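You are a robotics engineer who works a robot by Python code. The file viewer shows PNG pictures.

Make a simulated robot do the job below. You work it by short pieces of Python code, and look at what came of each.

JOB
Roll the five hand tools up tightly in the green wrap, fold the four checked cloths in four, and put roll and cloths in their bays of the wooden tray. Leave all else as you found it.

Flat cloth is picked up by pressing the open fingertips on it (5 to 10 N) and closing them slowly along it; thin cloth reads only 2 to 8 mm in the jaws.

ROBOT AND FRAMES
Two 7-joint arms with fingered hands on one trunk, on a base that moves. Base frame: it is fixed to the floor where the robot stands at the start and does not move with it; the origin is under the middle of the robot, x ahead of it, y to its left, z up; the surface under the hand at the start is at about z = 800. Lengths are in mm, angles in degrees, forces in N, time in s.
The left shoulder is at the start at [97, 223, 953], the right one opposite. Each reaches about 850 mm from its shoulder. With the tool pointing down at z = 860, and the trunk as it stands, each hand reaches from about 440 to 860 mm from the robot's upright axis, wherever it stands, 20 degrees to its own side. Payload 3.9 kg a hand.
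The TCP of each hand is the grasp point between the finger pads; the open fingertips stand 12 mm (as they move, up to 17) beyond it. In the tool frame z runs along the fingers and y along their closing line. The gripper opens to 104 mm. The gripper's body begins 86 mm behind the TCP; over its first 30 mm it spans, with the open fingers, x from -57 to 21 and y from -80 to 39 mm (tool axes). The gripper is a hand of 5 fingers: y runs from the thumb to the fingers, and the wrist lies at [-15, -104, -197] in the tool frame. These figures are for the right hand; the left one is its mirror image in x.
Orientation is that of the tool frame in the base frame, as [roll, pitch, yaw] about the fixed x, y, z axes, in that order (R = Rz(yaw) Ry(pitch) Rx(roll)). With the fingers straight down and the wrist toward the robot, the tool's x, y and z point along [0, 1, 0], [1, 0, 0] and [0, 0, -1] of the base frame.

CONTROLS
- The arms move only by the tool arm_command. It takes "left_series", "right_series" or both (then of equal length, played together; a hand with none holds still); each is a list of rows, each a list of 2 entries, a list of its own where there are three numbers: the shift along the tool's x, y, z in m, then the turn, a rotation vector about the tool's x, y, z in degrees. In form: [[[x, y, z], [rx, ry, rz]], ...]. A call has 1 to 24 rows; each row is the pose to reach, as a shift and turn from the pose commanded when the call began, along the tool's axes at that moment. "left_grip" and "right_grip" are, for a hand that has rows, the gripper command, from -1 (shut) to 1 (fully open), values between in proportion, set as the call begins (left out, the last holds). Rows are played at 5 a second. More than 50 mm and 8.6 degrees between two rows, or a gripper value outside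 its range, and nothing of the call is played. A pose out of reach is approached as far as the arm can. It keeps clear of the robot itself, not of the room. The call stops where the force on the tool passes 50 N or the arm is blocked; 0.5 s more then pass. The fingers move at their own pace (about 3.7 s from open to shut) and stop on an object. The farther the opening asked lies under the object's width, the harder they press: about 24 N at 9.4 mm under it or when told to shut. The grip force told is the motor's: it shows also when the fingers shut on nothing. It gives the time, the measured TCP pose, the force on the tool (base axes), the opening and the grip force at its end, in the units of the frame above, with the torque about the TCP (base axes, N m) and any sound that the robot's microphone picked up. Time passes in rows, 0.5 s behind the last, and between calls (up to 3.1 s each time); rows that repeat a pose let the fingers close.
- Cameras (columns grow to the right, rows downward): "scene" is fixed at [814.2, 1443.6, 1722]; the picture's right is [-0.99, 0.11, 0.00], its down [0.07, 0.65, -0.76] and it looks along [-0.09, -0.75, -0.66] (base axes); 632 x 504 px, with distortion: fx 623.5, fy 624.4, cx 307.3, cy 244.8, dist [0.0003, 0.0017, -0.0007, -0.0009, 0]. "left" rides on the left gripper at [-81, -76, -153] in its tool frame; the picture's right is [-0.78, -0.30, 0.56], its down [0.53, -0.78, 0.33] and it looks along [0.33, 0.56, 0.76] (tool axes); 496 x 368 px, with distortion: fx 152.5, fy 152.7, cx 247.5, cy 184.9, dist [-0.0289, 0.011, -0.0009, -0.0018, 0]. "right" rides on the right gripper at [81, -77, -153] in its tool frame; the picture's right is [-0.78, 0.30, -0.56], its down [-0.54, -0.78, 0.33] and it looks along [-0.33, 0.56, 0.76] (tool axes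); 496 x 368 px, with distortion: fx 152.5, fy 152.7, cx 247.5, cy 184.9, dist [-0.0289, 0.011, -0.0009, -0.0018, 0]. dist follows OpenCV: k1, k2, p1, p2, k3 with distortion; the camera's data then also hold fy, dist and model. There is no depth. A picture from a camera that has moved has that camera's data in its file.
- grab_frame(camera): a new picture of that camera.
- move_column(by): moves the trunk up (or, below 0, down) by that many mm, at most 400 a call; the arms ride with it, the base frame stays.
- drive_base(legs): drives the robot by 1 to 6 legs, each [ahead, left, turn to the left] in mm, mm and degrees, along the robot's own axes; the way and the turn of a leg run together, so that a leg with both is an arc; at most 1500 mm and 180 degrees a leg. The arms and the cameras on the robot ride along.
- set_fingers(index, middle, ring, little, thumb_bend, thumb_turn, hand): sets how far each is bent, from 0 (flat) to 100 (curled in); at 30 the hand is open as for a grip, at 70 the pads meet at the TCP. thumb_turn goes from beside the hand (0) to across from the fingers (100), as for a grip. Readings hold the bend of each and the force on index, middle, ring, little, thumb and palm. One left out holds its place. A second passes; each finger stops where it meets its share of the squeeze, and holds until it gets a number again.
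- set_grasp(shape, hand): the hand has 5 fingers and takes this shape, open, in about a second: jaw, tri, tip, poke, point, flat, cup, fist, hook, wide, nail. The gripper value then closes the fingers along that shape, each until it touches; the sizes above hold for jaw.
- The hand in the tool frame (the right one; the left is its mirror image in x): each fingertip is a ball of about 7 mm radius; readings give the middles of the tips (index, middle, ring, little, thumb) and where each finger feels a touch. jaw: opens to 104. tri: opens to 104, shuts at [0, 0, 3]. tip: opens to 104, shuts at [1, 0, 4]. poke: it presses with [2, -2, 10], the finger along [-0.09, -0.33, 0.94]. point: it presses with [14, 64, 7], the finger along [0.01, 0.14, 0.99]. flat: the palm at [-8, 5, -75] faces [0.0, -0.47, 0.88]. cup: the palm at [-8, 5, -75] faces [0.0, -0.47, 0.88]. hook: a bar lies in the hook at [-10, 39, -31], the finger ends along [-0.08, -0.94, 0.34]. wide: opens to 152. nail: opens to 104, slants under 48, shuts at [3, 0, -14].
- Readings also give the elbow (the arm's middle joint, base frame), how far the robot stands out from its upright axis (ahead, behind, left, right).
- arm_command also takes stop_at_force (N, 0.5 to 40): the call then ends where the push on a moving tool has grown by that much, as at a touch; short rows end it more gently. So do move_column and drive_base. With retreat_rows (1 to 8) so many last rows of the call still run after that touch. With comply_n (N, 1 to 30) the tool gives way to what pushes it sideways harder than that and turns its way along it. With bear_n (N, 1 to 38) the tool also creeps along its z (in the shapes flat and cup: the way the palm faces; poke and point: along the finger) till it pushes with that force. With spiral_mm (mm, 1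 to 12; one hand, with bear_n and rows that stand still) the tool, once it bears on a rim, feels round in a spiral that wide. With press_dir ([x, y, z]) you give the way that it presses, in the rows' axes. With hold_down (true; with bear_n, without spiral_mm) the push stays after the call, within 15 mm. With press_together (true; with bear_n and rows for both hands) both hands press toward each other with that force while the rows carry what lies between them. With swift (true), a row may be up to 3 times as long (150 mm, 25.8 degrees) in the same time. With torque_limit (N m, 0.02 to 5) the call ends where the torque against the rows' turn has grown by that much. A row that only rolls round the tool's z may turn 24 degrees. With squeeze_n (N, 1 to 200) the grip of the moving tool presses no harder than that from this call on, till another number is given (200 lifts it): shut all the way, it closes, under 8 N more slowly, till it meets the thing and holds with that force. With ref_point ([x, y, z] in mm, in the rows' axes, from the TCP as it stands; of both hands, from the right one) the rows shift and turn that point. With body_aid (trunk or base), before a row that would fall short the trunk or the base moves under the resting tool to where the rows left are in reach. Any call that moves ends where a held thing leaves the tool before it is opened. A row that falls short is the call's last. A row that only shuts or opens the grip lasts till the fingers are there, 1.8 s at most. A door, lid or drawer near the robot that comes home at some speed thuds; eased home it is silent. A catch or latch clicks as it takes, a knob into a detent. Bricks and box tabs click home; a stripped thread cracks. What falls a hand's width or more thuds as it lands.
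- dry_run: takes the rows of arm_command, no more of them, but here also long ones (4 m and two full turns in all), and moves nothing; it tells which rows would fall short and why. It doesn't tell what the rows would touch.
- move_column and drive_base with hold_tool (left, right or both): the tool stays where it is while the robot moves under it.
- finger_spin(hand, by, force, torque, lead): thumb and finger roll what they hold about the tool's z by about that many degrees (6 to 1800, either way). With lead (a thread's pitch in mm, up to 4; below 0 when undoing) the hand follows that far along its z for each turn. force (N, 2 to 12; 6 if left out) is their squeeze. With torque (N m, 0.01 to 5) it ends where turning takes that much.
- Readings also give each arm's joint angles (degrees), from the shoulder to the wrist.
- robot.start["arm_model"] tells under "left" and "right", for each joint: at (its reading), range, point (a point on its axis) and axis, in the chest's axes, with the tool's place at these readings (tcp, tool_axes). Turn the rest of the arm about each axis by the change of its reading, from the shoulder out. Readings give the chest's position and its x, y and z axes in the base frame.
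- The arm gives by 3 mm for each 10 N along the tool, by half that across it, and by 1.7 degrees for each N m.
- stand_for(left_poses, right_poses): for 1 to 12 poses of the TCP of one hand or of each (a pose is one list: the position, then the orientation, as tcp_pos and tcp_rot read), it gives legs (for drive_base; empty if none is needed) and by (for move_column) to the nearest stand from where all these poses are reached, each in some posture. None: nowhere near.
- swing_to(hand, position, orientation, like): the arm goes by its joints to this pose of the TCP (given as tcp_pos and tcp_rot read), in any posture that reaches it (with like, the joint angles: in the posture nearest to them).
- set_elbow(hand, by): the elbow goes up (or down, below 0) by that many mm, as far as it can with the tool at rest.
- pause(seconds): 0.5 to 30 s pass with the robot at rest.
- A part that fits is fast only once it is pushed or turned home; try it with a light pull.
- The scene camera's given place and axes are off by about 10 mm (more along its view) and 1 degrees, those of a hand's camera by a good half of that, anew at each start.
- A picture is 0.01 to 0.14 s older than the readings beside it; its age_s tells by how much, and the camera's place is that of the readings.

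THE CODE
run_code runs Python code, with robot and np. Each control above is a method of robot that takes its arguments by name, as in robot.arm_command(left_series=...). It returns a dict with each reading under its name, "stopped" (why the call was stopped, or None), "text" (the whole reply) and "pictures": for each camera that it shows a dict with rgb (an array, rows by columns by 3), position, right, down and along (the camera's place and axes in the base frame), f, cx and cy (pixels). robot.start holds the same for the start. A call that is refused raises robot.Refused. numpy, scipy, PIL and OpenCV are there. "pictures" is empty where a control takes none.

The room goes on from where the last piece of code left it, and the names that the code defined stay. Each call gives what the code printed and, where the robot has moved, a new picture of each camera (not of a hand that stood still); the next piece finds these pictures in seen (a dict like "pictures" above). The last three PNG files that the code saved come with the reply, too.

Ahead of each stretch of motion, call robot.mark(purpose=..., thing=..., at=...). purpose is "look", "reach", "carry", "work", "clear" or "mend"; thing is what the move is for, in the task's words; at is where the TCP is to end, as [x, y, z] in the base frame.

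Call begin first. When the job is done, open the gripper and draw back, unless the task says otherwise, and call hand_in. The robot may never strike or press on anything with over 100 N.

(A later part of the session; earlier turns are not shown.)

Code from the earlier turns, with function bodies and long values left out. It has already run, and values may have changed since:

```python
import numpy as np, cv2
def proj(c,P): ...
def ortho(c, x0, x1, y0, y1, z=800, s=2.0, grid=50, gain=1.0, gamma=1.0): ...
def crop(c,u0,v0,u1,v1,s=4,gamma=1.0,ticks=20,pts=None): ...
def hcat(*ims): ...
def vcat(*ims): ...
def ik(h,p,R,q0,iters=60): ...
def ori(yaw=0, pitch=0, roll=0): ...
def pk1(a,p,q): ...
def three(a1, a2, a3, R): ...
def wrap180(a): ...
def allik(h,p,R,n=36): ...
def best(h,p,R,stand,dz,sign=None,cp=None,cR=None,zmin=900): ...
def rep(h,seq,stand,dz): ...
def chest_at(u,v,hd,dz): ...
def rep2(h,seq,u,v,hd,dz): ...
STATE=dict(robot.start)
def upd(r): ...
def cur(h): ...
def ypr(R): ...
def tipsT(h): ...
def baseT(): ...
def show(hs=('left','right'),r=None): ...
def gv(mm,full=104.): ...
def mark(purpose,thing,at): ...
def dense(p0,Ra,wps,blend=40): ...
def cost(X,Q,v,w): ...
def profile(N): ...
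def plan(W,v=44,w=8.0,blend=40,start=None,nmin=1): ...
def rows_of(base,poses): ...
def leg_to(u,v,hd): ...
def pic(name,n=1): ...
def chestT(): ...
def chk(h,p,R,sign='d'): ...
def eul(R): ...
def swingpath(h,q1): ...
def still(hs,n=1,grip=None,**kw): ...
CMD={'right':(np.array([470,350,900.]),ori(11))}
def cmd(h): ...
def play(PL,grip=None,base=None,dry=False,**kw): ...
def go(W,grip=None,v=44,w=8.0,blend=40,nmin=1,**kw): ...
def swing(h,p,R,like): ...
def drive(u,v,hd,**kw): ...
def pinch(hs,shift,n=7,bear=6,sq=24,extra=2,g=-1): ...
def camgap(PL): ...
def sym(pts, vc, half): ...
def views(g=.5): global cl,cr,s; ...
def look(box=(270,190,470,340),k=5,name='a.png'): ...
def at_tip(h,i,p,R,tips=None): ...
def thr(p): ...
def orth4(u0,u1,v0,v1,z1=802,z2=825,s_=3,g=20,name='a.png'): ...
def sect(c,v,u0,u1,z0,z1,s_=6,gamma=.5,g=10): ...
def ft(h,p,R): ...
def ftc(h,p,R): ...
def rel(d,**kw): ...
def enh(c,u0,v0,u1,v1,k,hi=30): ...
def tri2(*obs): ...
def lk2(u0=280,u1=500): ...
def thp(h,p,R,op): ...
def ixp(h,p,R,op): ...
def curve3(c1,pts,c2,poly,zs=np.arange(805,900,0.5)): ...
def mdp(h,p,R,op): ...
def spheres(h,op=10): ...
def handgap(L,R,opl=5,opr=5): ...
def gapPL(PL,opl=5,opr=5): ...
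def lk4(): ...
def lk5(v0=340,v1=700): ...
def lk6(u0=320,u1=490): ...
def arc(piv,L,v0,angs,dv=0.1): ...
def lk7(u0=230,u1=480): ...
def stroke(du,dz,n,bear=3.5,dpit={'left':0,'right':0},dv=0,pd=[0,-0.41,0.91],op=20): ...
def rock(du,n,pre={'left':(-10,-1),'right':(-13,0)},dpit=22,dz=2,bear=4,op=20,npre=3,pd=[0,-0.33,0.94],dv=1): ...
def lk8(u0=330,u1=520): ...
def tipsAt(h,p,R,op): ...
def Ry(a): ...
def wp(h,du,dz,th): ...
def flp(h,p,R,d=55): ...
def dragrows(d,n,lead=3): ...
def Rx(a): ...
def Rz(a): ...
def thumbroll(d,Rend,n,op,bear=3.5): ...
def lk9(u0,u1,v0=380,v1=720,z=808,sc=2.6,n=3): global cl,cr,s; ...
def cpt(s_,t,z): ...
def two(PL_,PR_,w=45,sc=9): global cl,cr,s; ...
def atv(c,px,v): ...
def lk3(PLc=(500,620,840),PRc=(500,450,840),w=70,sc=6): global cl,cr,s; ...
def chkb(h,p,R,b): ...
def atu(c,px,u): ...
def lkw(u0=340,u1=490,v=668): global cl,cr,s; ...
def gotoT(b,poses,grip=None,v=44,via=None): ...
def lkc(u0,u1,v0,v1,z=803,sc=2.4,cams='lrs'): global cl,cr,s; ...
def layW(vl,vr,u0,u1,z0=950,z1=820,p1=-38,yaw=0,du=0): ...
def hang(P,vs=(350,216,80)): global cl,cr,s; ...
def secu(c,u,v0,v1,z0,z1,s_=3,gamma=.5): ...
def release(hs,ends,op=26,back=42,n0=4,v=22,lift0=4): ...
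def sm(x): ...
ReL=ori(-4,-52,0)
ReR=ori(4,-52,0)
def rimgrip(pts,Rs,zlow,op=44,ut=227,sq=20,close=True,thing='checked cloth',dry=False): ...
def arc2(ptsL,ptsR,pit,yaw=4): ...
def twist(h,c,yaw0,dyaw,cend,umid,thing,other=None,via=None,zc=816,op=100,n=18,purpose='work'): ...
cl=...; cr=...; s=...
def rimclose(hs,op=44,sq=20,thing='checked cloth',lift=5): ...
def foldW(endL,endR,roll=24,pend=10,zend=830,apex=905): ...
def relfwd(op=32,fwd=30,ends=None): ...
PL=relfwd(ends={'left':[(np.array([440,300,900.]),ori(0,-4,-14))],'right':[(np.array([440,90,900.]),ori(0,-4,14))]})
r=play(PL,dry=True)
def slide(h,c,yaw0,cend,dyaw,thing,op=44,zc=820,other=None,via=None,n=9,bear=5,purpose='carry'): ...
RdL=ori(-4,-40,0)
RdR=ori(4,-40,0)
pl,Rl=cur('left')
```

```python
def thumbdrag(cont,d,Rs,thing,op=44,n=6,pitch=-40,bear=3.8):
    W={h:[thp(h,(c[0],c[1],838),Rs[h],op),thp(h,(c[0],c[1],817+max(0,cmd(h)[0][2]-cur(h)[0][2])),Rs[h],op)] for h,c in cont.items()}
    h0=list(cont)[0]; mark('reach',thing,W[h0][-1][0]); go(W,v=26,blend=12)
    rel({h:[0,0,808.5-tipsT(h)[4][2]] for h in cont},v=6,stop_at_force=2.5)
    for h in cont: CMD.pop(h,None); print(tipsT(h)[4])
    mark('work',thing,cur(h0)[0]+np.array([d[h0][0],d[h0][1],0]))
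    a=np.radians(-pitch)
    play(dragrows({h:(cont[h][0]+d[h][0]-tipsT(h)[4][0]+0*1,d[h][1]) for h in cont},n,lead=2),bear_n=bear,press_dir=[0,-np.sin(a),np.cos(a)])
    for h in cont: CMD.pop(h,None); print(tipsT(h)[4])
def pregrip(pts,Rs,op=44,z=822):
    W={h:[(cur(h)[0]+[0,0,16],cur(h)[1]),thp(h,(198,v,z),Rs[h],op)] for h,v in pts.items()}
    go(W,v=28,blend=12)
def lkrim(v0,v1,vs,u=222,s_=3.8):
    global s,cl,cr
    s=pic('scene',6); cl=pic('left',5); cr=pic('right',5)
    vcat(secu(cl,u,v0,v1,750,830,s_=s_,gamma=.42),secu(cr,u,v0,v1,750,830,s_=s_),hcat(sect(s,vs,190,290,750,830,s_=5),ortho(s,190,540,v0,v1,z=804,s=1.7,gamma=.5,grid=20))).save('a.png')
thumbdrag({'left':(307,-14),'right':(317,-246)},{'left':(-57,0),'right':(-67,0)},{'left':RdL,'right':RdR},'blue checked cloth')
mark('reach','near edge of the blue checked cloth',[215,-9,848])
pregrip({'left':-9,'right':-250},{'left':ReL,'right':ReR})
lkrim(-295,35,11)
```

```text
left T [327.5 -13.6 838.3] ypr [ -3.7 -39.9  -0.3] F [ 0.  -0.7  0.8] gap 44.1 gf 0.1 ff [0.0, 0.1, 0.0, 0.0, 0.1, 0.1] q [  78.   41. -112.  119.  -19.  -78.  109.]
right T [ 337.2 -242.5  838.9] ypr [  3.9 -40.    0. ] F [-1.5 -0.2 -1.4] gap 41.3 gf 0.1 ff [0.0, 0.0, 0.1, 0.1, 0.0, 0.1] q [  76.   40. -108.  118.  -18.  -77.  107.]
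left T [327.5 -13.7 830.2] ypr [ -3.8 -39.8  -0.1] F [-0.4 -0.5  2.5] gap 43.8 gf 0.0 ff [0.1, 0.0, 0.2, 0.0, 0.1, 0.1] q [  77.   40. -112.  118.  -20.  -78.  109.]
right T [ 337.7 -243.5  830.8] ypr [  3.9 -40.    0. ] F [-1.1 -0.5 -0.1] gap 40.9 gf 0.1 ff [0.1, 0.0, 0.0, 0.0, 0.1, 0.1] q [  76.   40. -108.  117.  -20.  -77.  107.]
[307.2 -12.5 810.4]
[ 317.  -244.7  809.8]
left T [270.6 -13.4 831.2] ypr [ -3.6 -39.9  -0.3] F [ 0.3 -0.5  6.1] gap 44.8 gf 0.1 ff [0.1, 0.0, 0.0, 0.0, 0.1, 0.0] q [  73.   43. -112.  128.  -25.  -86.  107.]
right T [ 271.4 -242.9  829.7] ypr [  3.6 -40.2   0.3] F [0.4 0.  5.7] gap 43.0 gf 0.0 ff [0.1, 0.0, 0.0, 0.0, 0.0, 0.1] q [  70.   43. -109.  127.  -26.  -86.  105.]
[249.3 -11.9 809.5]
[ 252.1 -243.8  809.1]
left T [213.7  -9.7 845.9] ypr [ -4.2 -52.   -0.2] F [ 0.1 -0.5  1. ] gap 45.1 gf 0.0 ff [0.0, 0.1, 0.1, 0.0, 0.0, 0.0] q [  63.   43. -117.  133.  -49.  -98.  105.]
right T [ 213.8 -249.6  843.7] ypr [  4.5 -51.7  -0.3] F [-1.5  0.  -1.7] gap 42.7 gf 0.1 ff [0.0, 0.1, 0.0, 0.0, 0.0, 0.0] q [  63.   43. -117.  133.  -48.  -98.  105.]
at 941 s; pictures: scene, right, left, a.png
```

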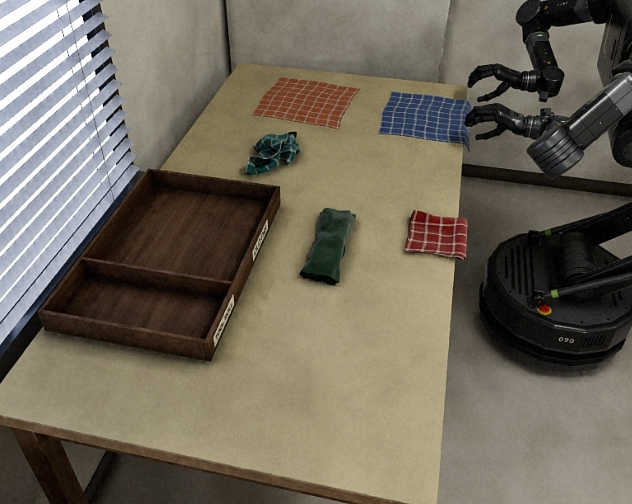

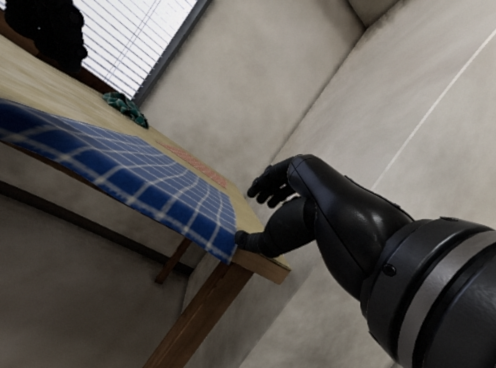

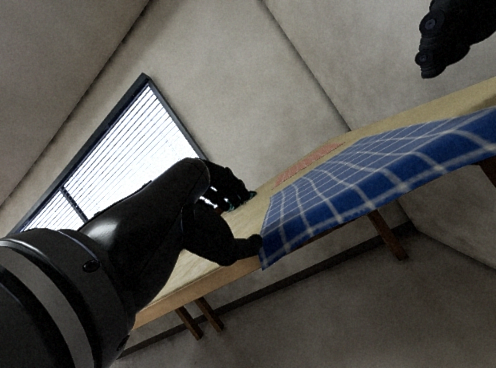

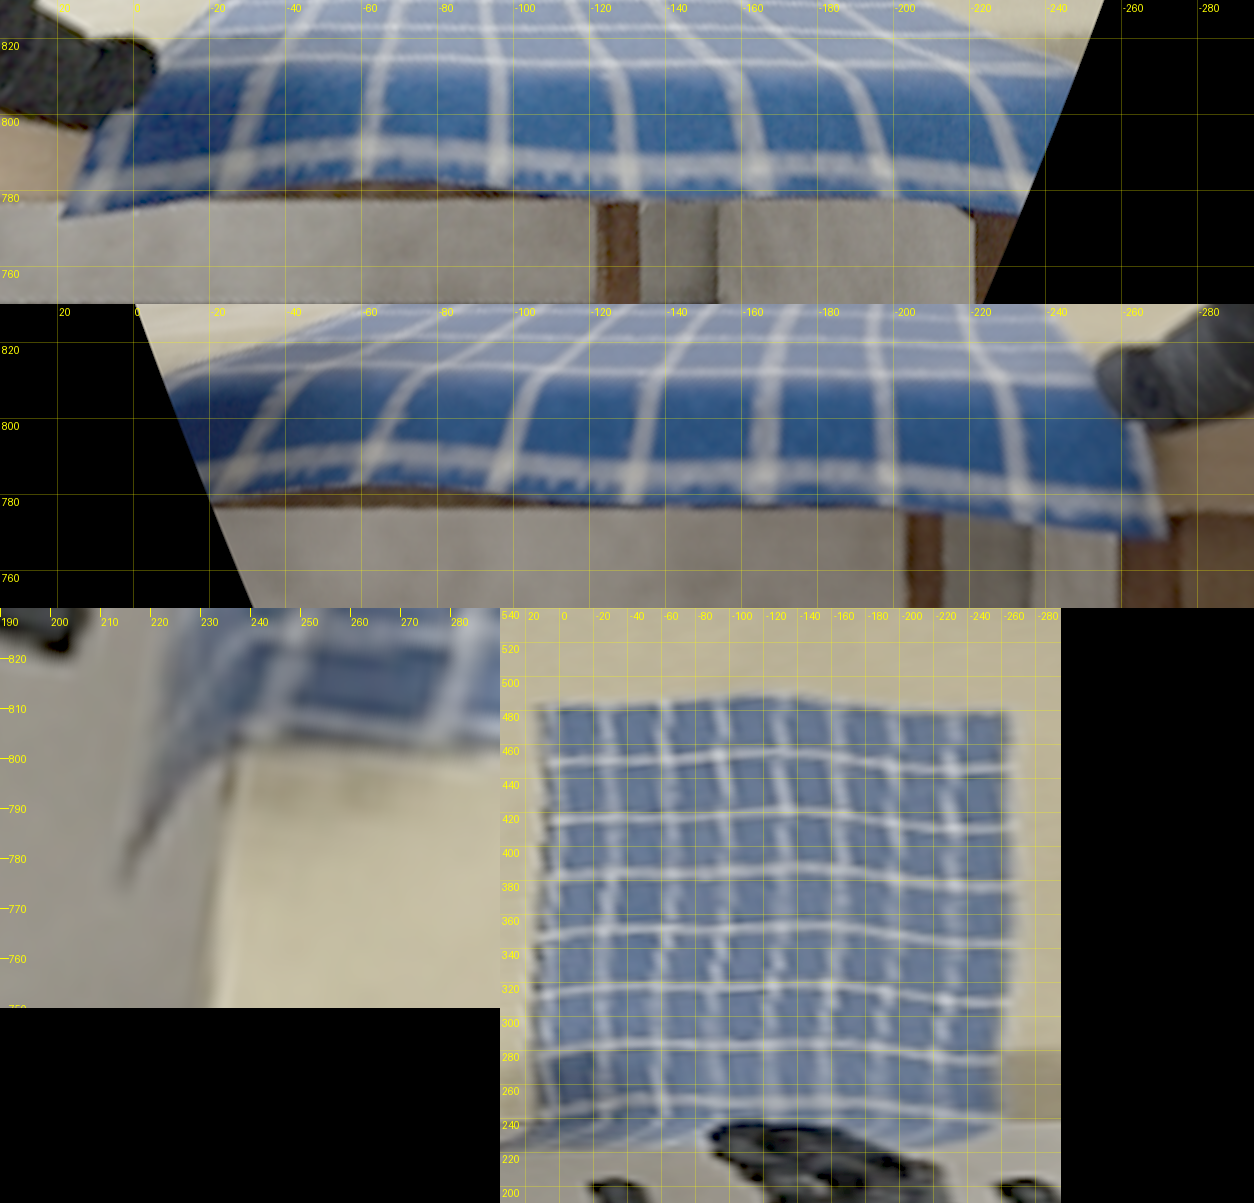

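```python
ok=rimgrip({'left':-6,'right':-250},{'left':ReL,'right':ReR},{'left':768,'right':762},close=True,thing='near edge of the blue checked cloth')
def foldW(endL,endR,roll=0,pend=10,zend=830,apex=905,yaw=0):
    W={}
    for h,e,sg in (('left',endL,-1),('right',endR,1)):
        p=cmd(h)[0]; W[h]=[]
        for k,z,pt in ((0.06,852,-48),(0.25,apex-14,-34),(0.46,apex,-14),(0.69,apex-22,pend-14),(0.88,zend+24,pend-3),(1,zend,pend)):
            W[h].append((np.array([p[0]+(e[0]-p[0])*k,p[1]+(e[1]-p[1])*k,z]),ori(sg*yaw,pt,sg*roll)))
    return W
W=foldW((457,-12),(453,-255),roll=3,pend=22,zend=824,yaw=2)
PL=plan(W,v=24,blend=25,start={h:cmd(h) for h in W}); print(gapPL(PL)); r=play(PL,dry=True)
two((222,-6,805),(222,-250,805),w=50,sc=7)
```

```text
(np.float64(54.7), 34, 34)
dry 9 every row is in reach
left fingertips at the last pose, as now bent (base frame): [[245.0, -95.0, 847.0], [251.0, -79.0, 847.0], [255.0, -63.0, 849.0], [252.0, -45.0, 859.0], [213.0, -75.0, 801.0]]
right fingertips at the last pose, as now bent (base frame): [[175.0, -311.0, 845.0], [171.0, -328.0, 845.0], [164.0, -342.0, 848.0], [152.0, -356.0, 857.0], [137.0, -308.0, 798.0]]
left T [242.2  -7.2 826.2] ypr [ -4.2 -52.   -0.2] F [ 0.1 -0.6  0.6] gap 45.1 gf 0.1 ff [0.0, 0.0, 0.0, 0.0, 0.0, 0.1] q [  64.   43. -116.  126.  -47.  -93.  110.]
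right T [ 242.1 -249.9  824.3] ypr [  4.5 -51.6  -0.5] F [-1.6  0.  -1.7] gap 42.7 gf 0.1 ff [0.0, 0.1, 0.0, 0.0, 0.1, 0.0] q [  61.   43. -113.  126.  -48.  -92.  108.]
[[262.3 -15.  846.4]
 [225.4  -6.3 800.4]]
[[ 263.3 -242.5  844.4]
 [ 225.7 -252.   797.1]]
left T [228.9  -5.5 817.2] ypr [ -4.2 -52.   -0.2] F [ 0.1 -0.5  1.1] gap 0.0 gf 0.3 ff [0.1, 0.0, 0.0, 0.0, 0.1, 0.1] q [  62.   43. -117.  126.  -50.  -94.  110.]
right T [ 228.5 -250.5  816.6] ypr [  4.5 -51.6  -0.3] F [-1.7  0.1 -1.9] gap 0.0 gf 20.1 ff [0.1, 0.0, 0.1, 0.0, 0.0, 0.1] q [  59.   43. -114.  126.  -50.  -93.  107.]
[[233.2 -12.8 817.1]
 [234.9   5.4 816.3]
 [231.2  21.5 816.7]
 [225.6  -5.2 807.6]]
[[ 235.5 -244.3  817.9]
 [ 231.5 -260.9  813.6]
 [ 230.3 -277.4  816.7]
 [ 229.2 -251.9  813.5]]
(np.float64(51.0), 34, 34)
dry 15 every row is in reach
left fingertips at the last pose, as now bent (base frame): [[429.0, -161.0, 818.0], [434.0, -143.0, 817.0], [439.0, -128.0, 821.0], [450.0, -116.0, 831.0], [420.0, -149.0, 822.0]]
right fingertips at the last pose, as now bent (base frame): [[357.0, -377.0, 813.0], [347.0, -392.0, 817.0], [344.0, -408.0, 819.0], [345.0, -425.0, 829.0], [349.0, -382.0, 819.0]]
at 946 s; pictures: scene, right, left, b.png
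```

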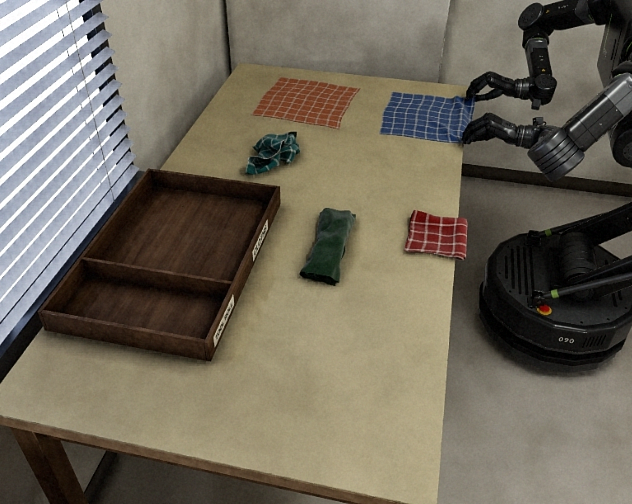

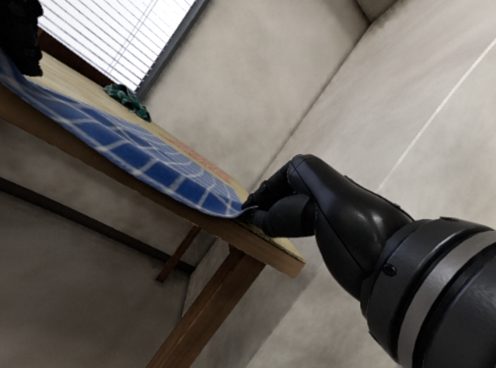

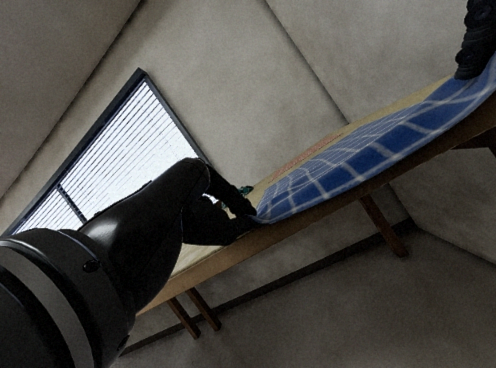

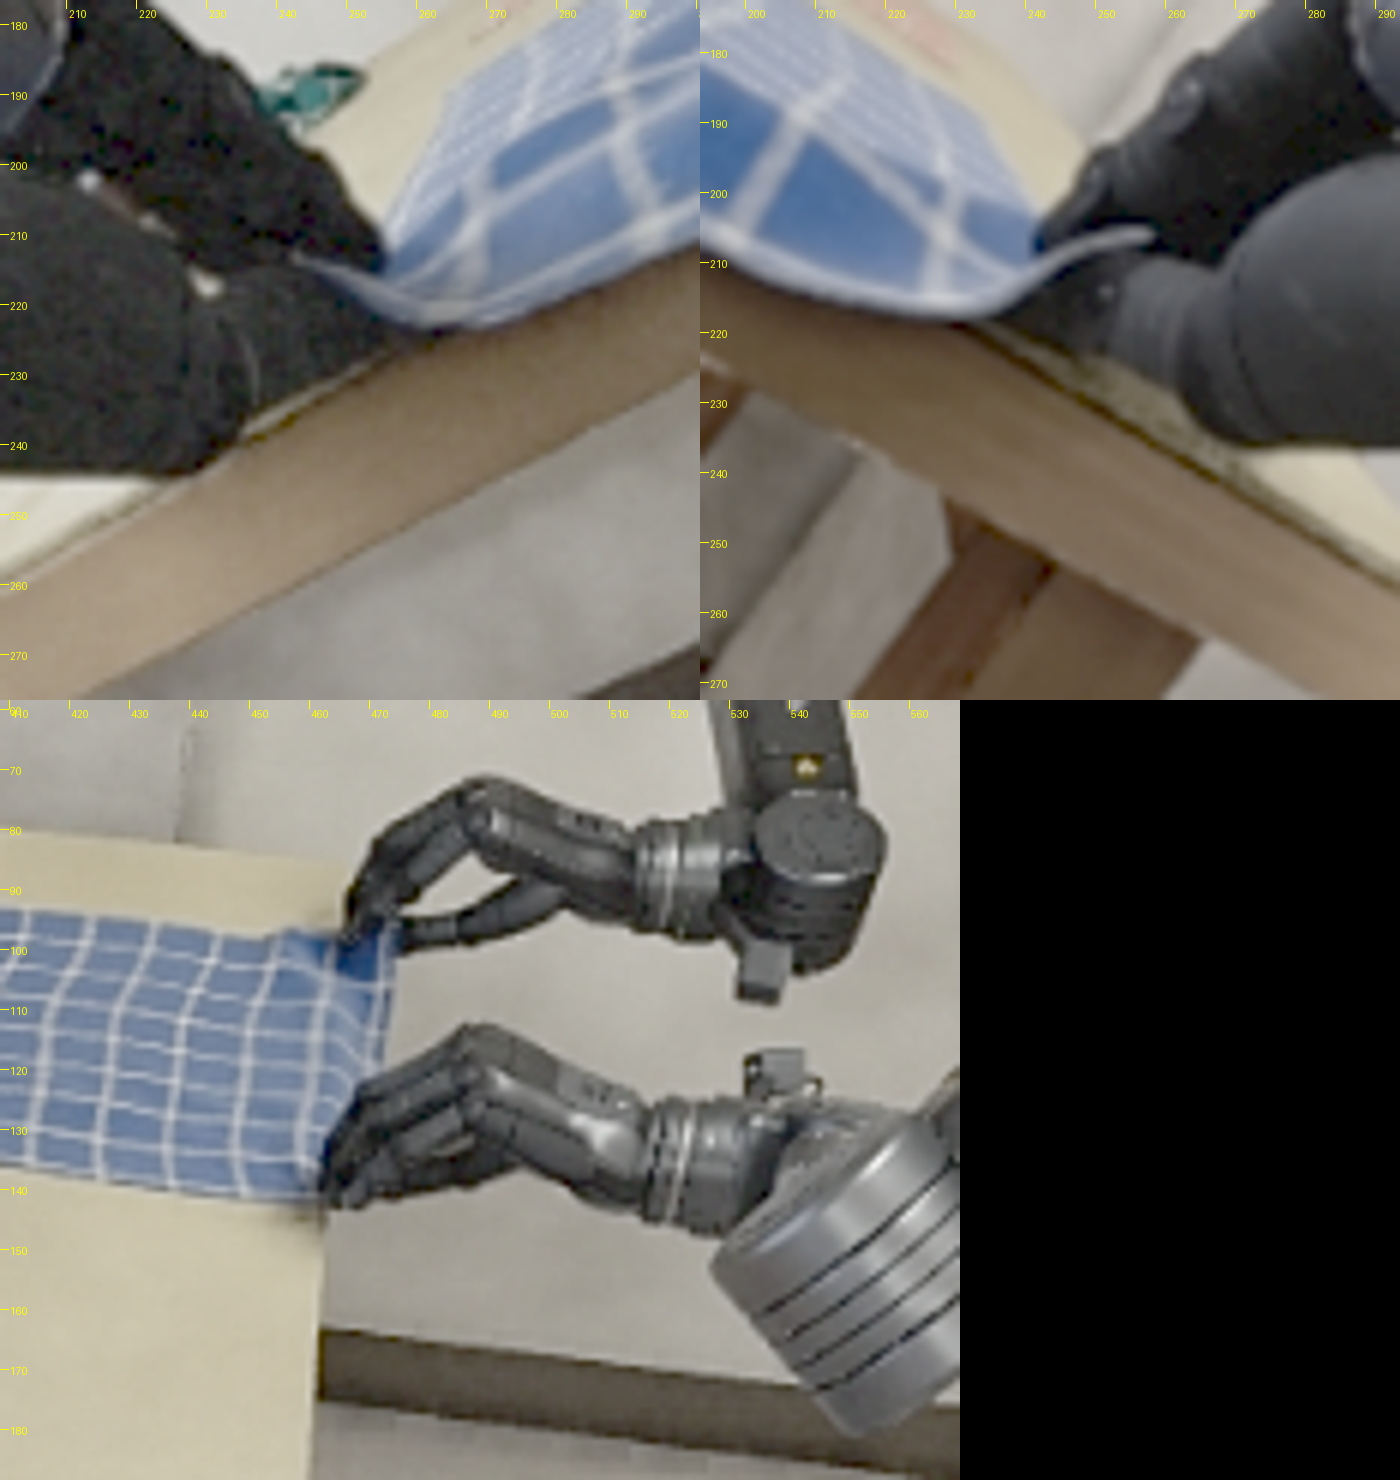

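```python
mark('work','blue checked cloth',PL['left'][-1][0]); play(PL)
lkc(290,530,-300,40,z=806,sc=2.0)
sect(s,8,310,520,795,885,s_=6).save('b.png')
```

```text
left T [456.8 -12.9 822.9] ypr [-2.2 21.6 -2.9] F [ 0.2  0.2 -0.4] gap 0.0 gf 20.3 ff [0.1, 0.0, 0.0, 0.0, 0.0, 0.0] q [ 88.  13. -92.  43.  82. -69.  31.]
right T [ 454.1 -254.6  819.7] ypr [ 2.1 22.   2.6] F [ 0.6 -0.   3.2] gap 0.0 gf 20.0 ff [0.0, 0.1, 0.1, 0.0, 0.0, 0.1] q [ 87.  14. -88.  44.  79. -70.  31.]
at 951 s; pictures: scene, right, left, a.png, b.png
```

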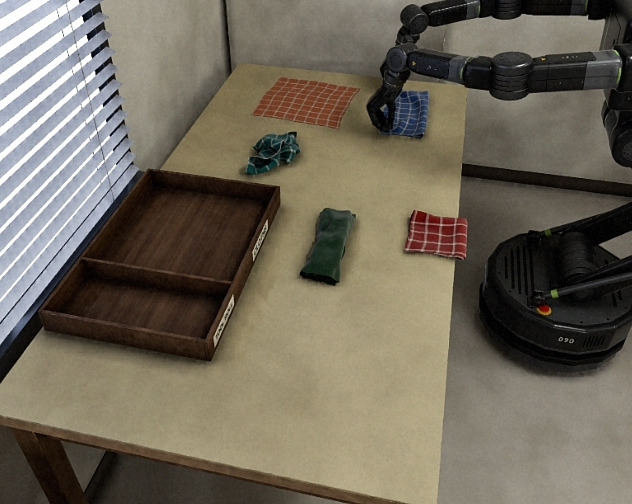

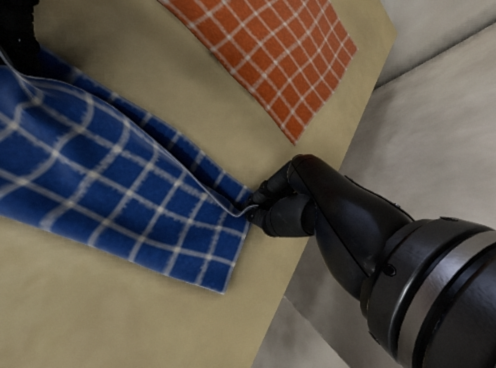

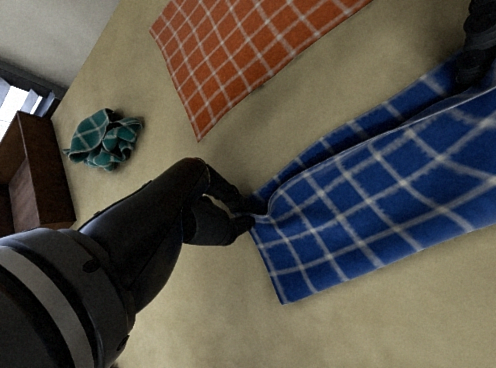

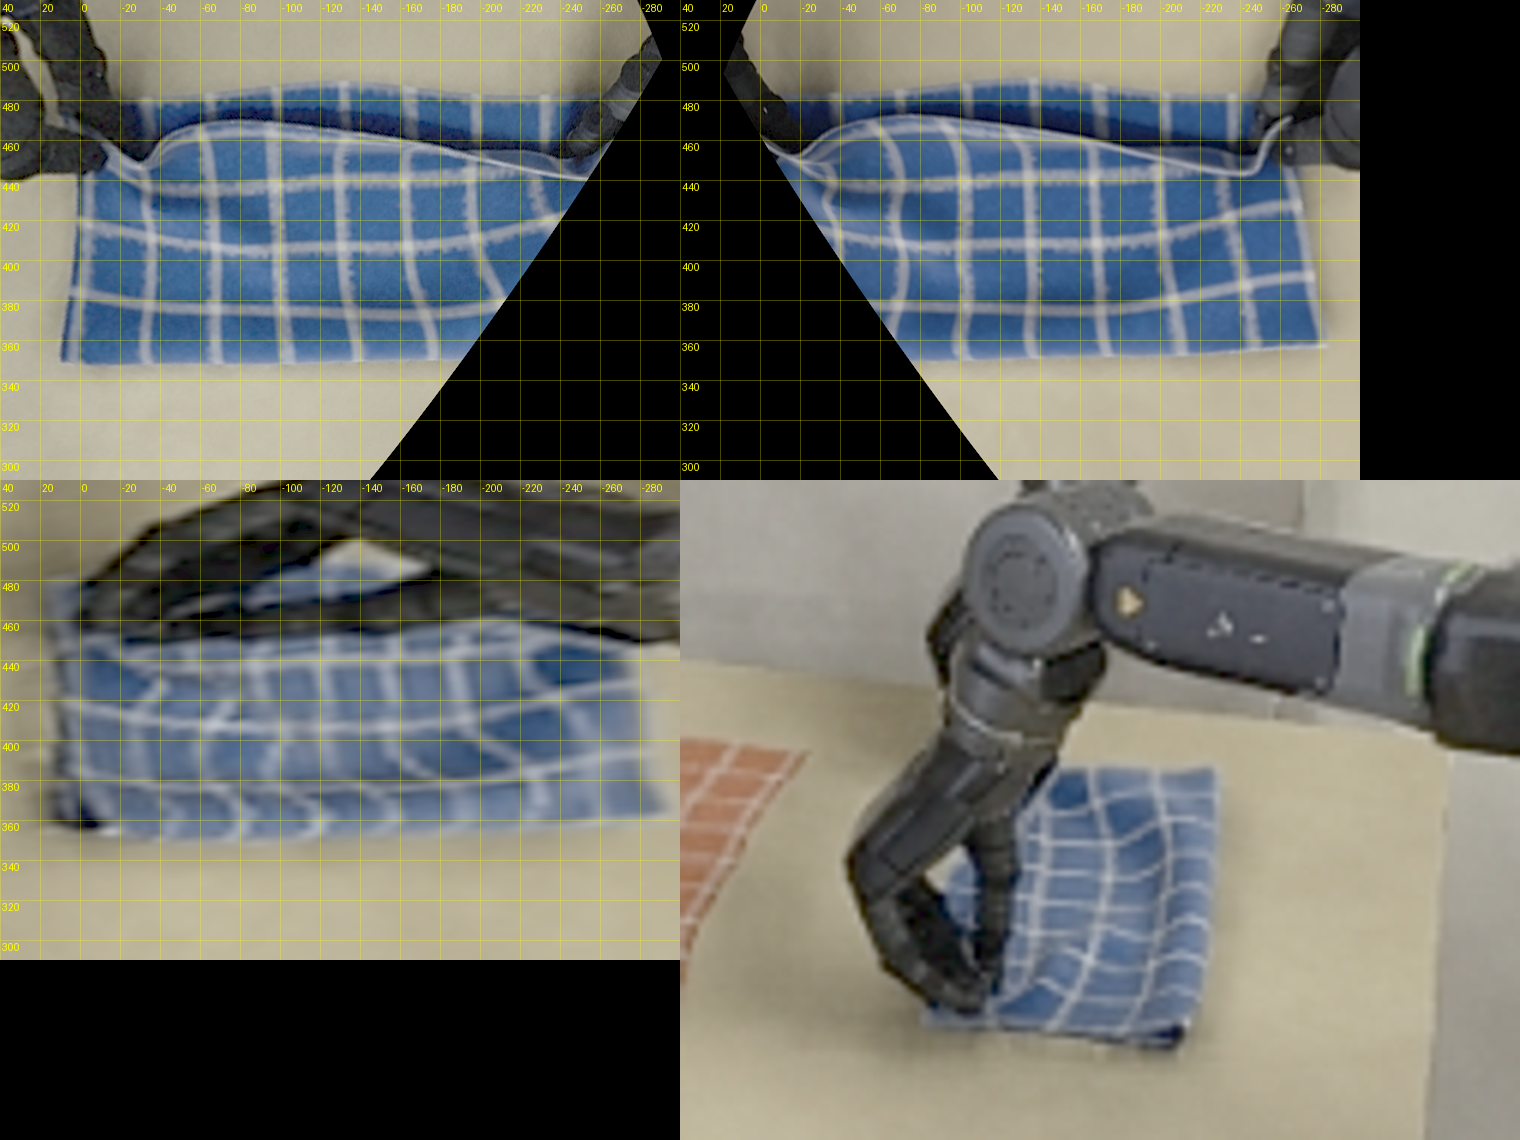

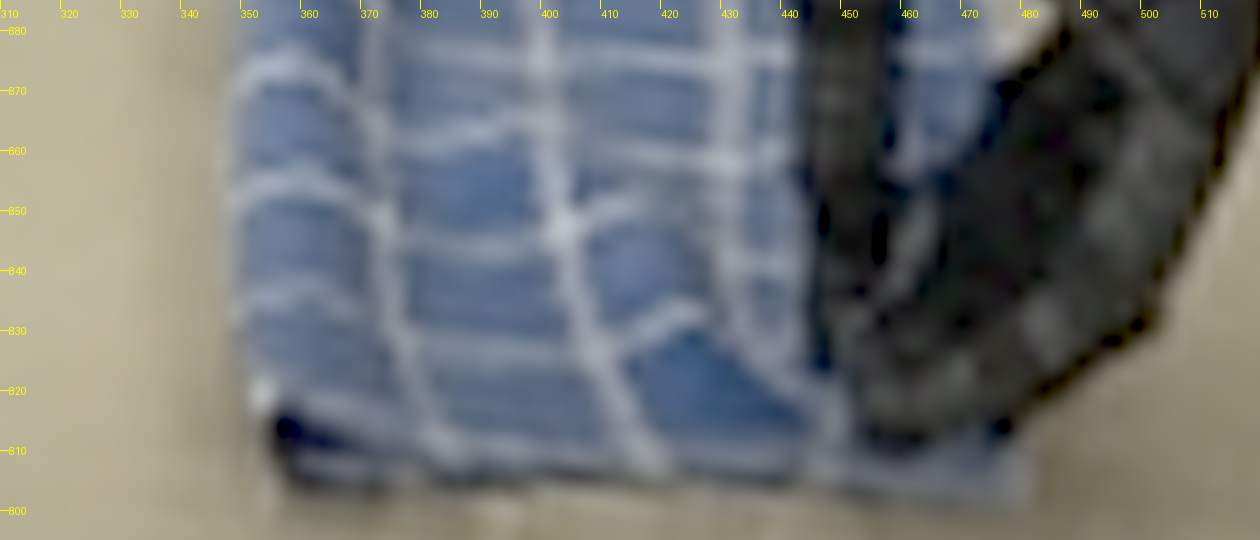

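```python
RL_=cmd('left')[1]; RR_=cmd('right')[1]
go({'left':[(np.array([446,-12,845.]),RL_),(np.array([450,-12,825.]),RL_)],'right':[(np.array([430,-255,860.]),RR_),(np.array([438,-256,828.]),RR_)]},v=18,blend=8)
PL=relfwd(fwd=24,ends={'left':[(np.array([440,10,900.]),ori(0,4,-2))],'right':[(np.array([430,-290,900.]),ori(0,4,2))]})
r=play(PL,dry=True); print(gapPL(PL,32,32))
if 'every row is in reach' in r['text']:
    mark('clear','blue checked cloth',PL['left'][-1][0]); play(PL,grip={'left':gv(32),'right':gv(32)})
    lkc(290,530,-300,40,z=806,sc=2.0)
```

```text
left T [449.7 -12.8 824. ] ypr [-2.3 22.  -2.9] F [ 0.   0.  -0.3] gap 0.0 gf 20.2 ff [0.1, 0.0, 0.1, 0.0, 0.0, 0.0] q [ 88.  14. -91.  46.  82. -69.  32.]
right T [ 437.4 -255.4  824.5] ypr [ 2.  22.3  2.4] F [ 0.2 -0.3  0.6] gap 0.0 gf 20.4 ff [0.0, 0.1, 0.1, 0.0, 0.0, 0.0] q [ 88.  18. -90.  52.  79. -71.  35.]
dry 10 every row is in reach
left fingertips at the last pose, as now bent (base frame): [[421.0, -134.0, 895.0], [424.0, -121.0, 893.0], [429.0, -102.0, 898.0], [437.0, -87.0, 909.0], [415.0, -125.0, 896.0]]
right fingertips at the last pose, as now bent (base frame): [[328.0, -404.0, 891.0], [317.0, -418.0, 893.0], [311.0, -434.0, 896.0], [309.0, -450.0, 907.0], [319.0, -409.0, 894.0]]
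(np.float64(52.7), 34, 34)
left T [439.3   9.1 898.2] ypr [-0.   4.  -1.9] F [ 0.  -0.1 -0.2] gap 32.9 gf 0.1 ff [0.0, 0.0, 0.1, 0.0, 0.0, 0.0] q [ 97.  30. -96.  79.  67. -63.  56.]
right T [ 429.9 -289.1  895.9] ypr [0.  4.2 1.6] F [-0.1 -0.3 -0.4] gap 32.2 gf 0.0 ff [0.0, 0.0, 0.0, 0.1, 0.1, 0.1] q [ 94.  34. -92.  82.  64. -66.  55.]
at 956 s; pictures: scene, right, left, a.png
```

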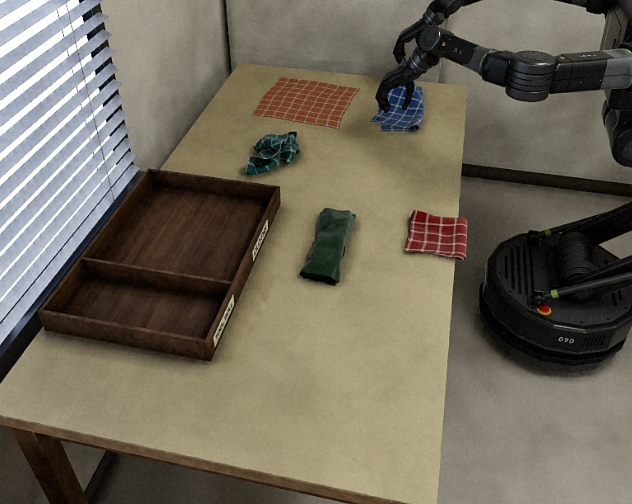

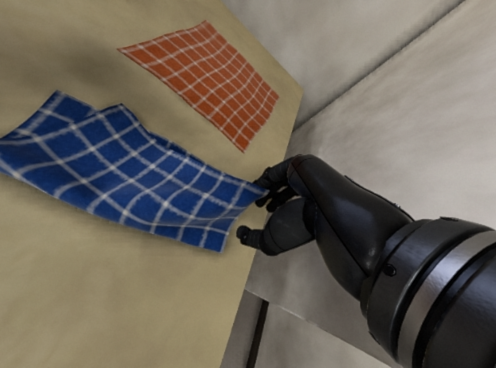

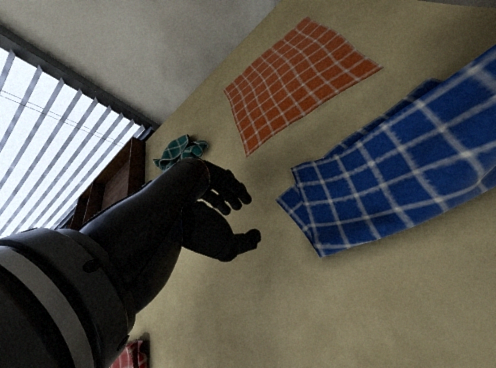

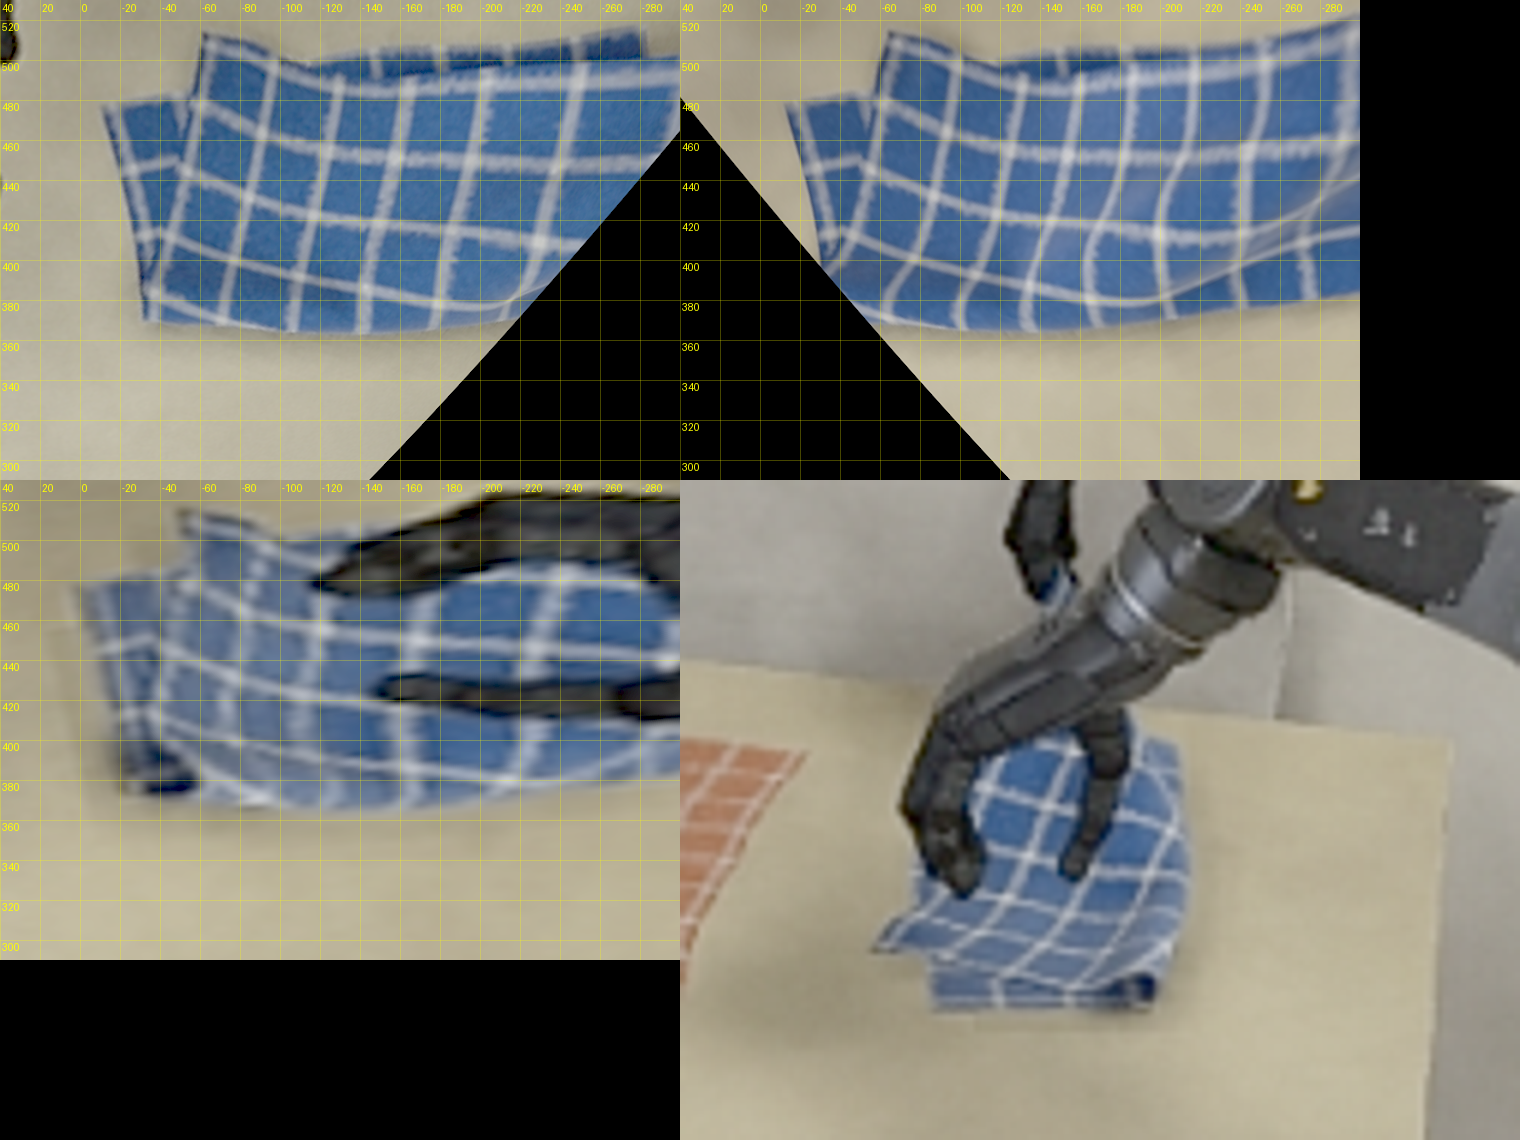

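```python
print(tipsT('right'),STATE['right_fingertips'])
vcat(hcat(crop(cr,220,150,310,230,s=8,gamma=.45,ticks=10),crop(s,375,30,435,110,s=8,gamma=.45,ticks=10)),hcat(crop(cl,260,20,496,280,s=2.6,gamma=.42,ticks=20),crop(cr,0,70,290,270,s=2.6,gamma=.5,ticks=20))).save('b.png')
```

```text
[[ 451.9 -282.5  890.3]
 [ 452.6 -299.9  889.6]
 [ 453.3 -317.1  892.7]
 [ 455.1 -332.   904.9]
 [ 405.6 -289.2  894.6]] [[6.5, 22.4, 4.2], [-10.9, 23.1, 4.3], [-28.0, 23.6, 0.7], [-42.6, 24.5, -12.0], [-0.2, -24.1, 3.1]]
at 956 s; pictures: b.png
```

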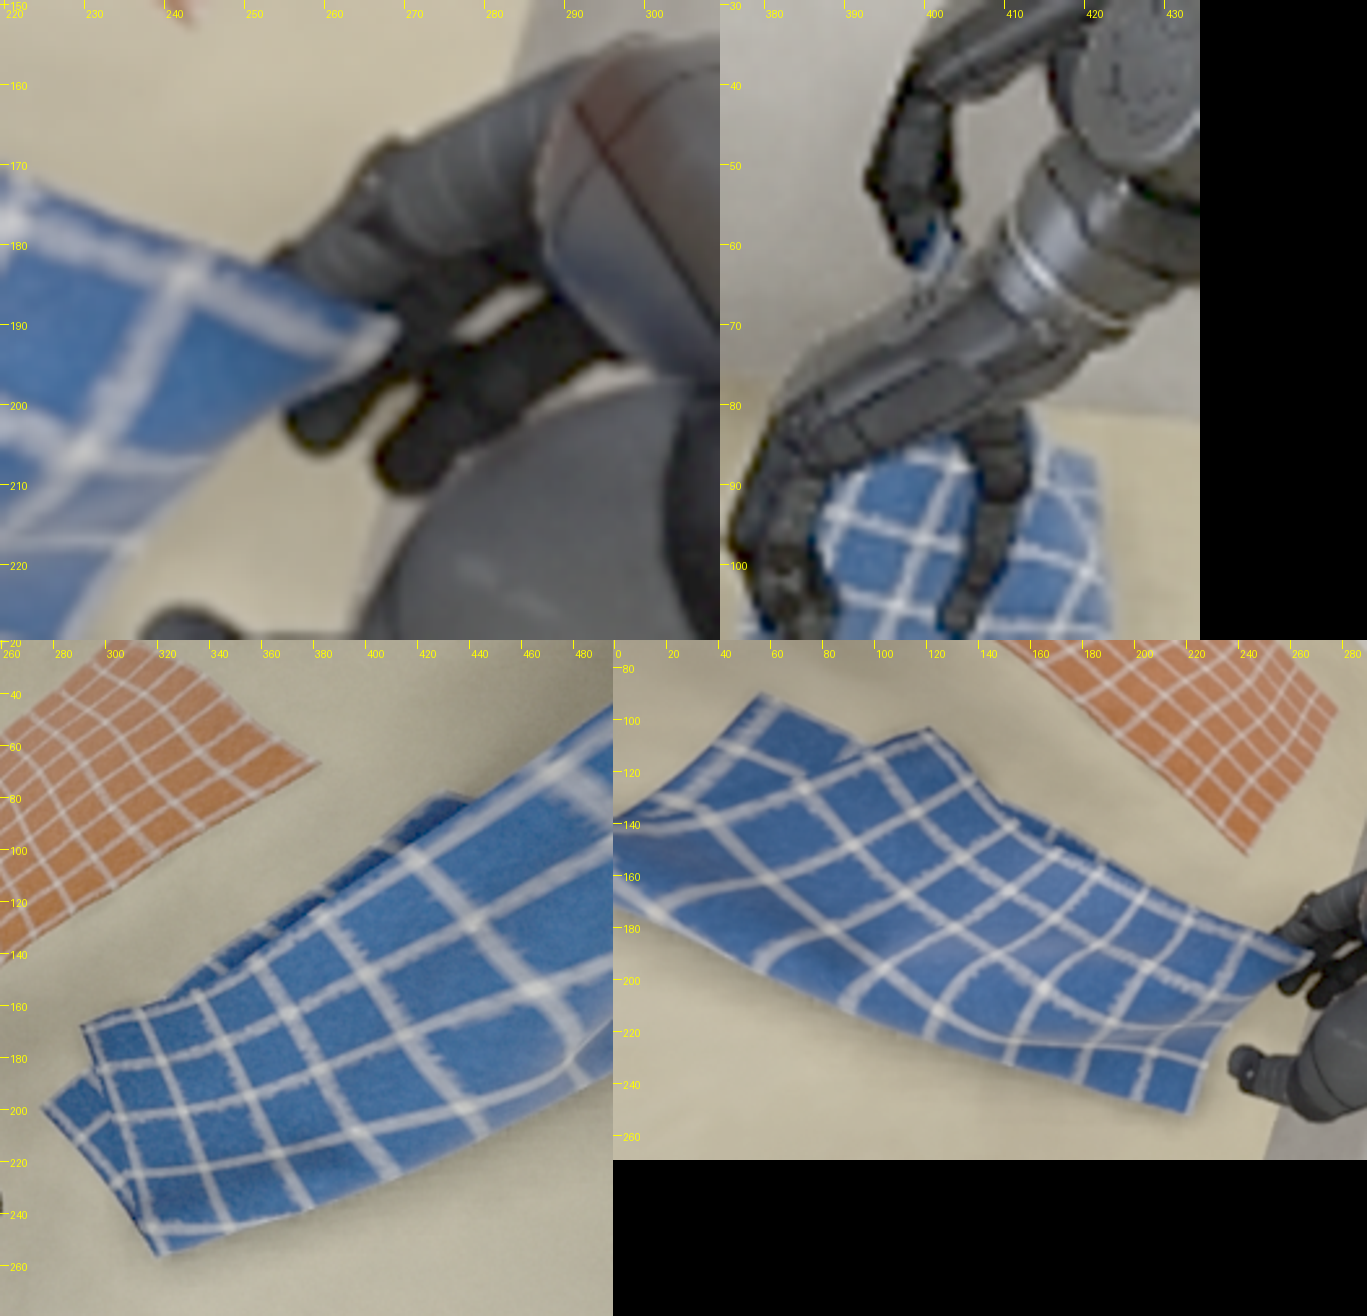

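```python
print(proj(cr,tipsT('right')).round(), STATE['right_bend'])
Rq=ori(3,-8,0)
mark('mend','blue checked cloth',[505,-305,822])
W={'right':[ixp('right',(490,-292,868),ori(2,-2,0),32),ixp('right',(524,-300,828),Rq,32),ixp('right',(527,-300,820),Rq,32)]}
PL=plan(W,v=20,blend=20,start={h:cmd(h) for h in W}); r=play(PL,dry=True)
if 'every row is in reach' in r['text']:
    play(PL)
    r=upd(robot.set_fingers(hand='right',index=38,middle=62,ring=48)); print(tipsT('right'))
    lkc(330,590,-370,20,z=805,sc=1.8)
    crop(cr,190,130,310,250,s=8,gamma=.45,ticks=10).save('b.png')
```

```text
[[249. 197.]
 [259. 203.]
 [270. 208.]
 [284. 211.]
 [242. 233.]] [57.0, 58.0, 58.0, 58.0, 58.0, 100.0]
dry 7 every row is in reach
right fingertips at the last pose, as now bent (base frame): [[408.0, -447.0, 816.0], [404.0, -464.0, 816.0], [399.0, -480.0, 820.0], [396.0, -495.0, 832.0], [362.0, -441.0, 811.0]]
right T [ 503.7 -306.1  816.7] ypr [ 3.5 -7.7 -0.2] F [-0.4 -0.4 -0.3] gap 32.2 gf 0.0 ff [0.0, 0.0, 0.0, 0.0, 0.0, 0.0] q [ 85.  30. -94.  67.  50. -45.  53.]
[[ 552.9 -297.4  818.8]
 [ 521.9 -315.3  815. ]
 [ 540.8 -332.3  820.8]
 [ 528.6 -347.6  832. ]
 [ 480.  -308.   810.4]]
at 959 s; pictures: scene, right, a.png, b.png
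```

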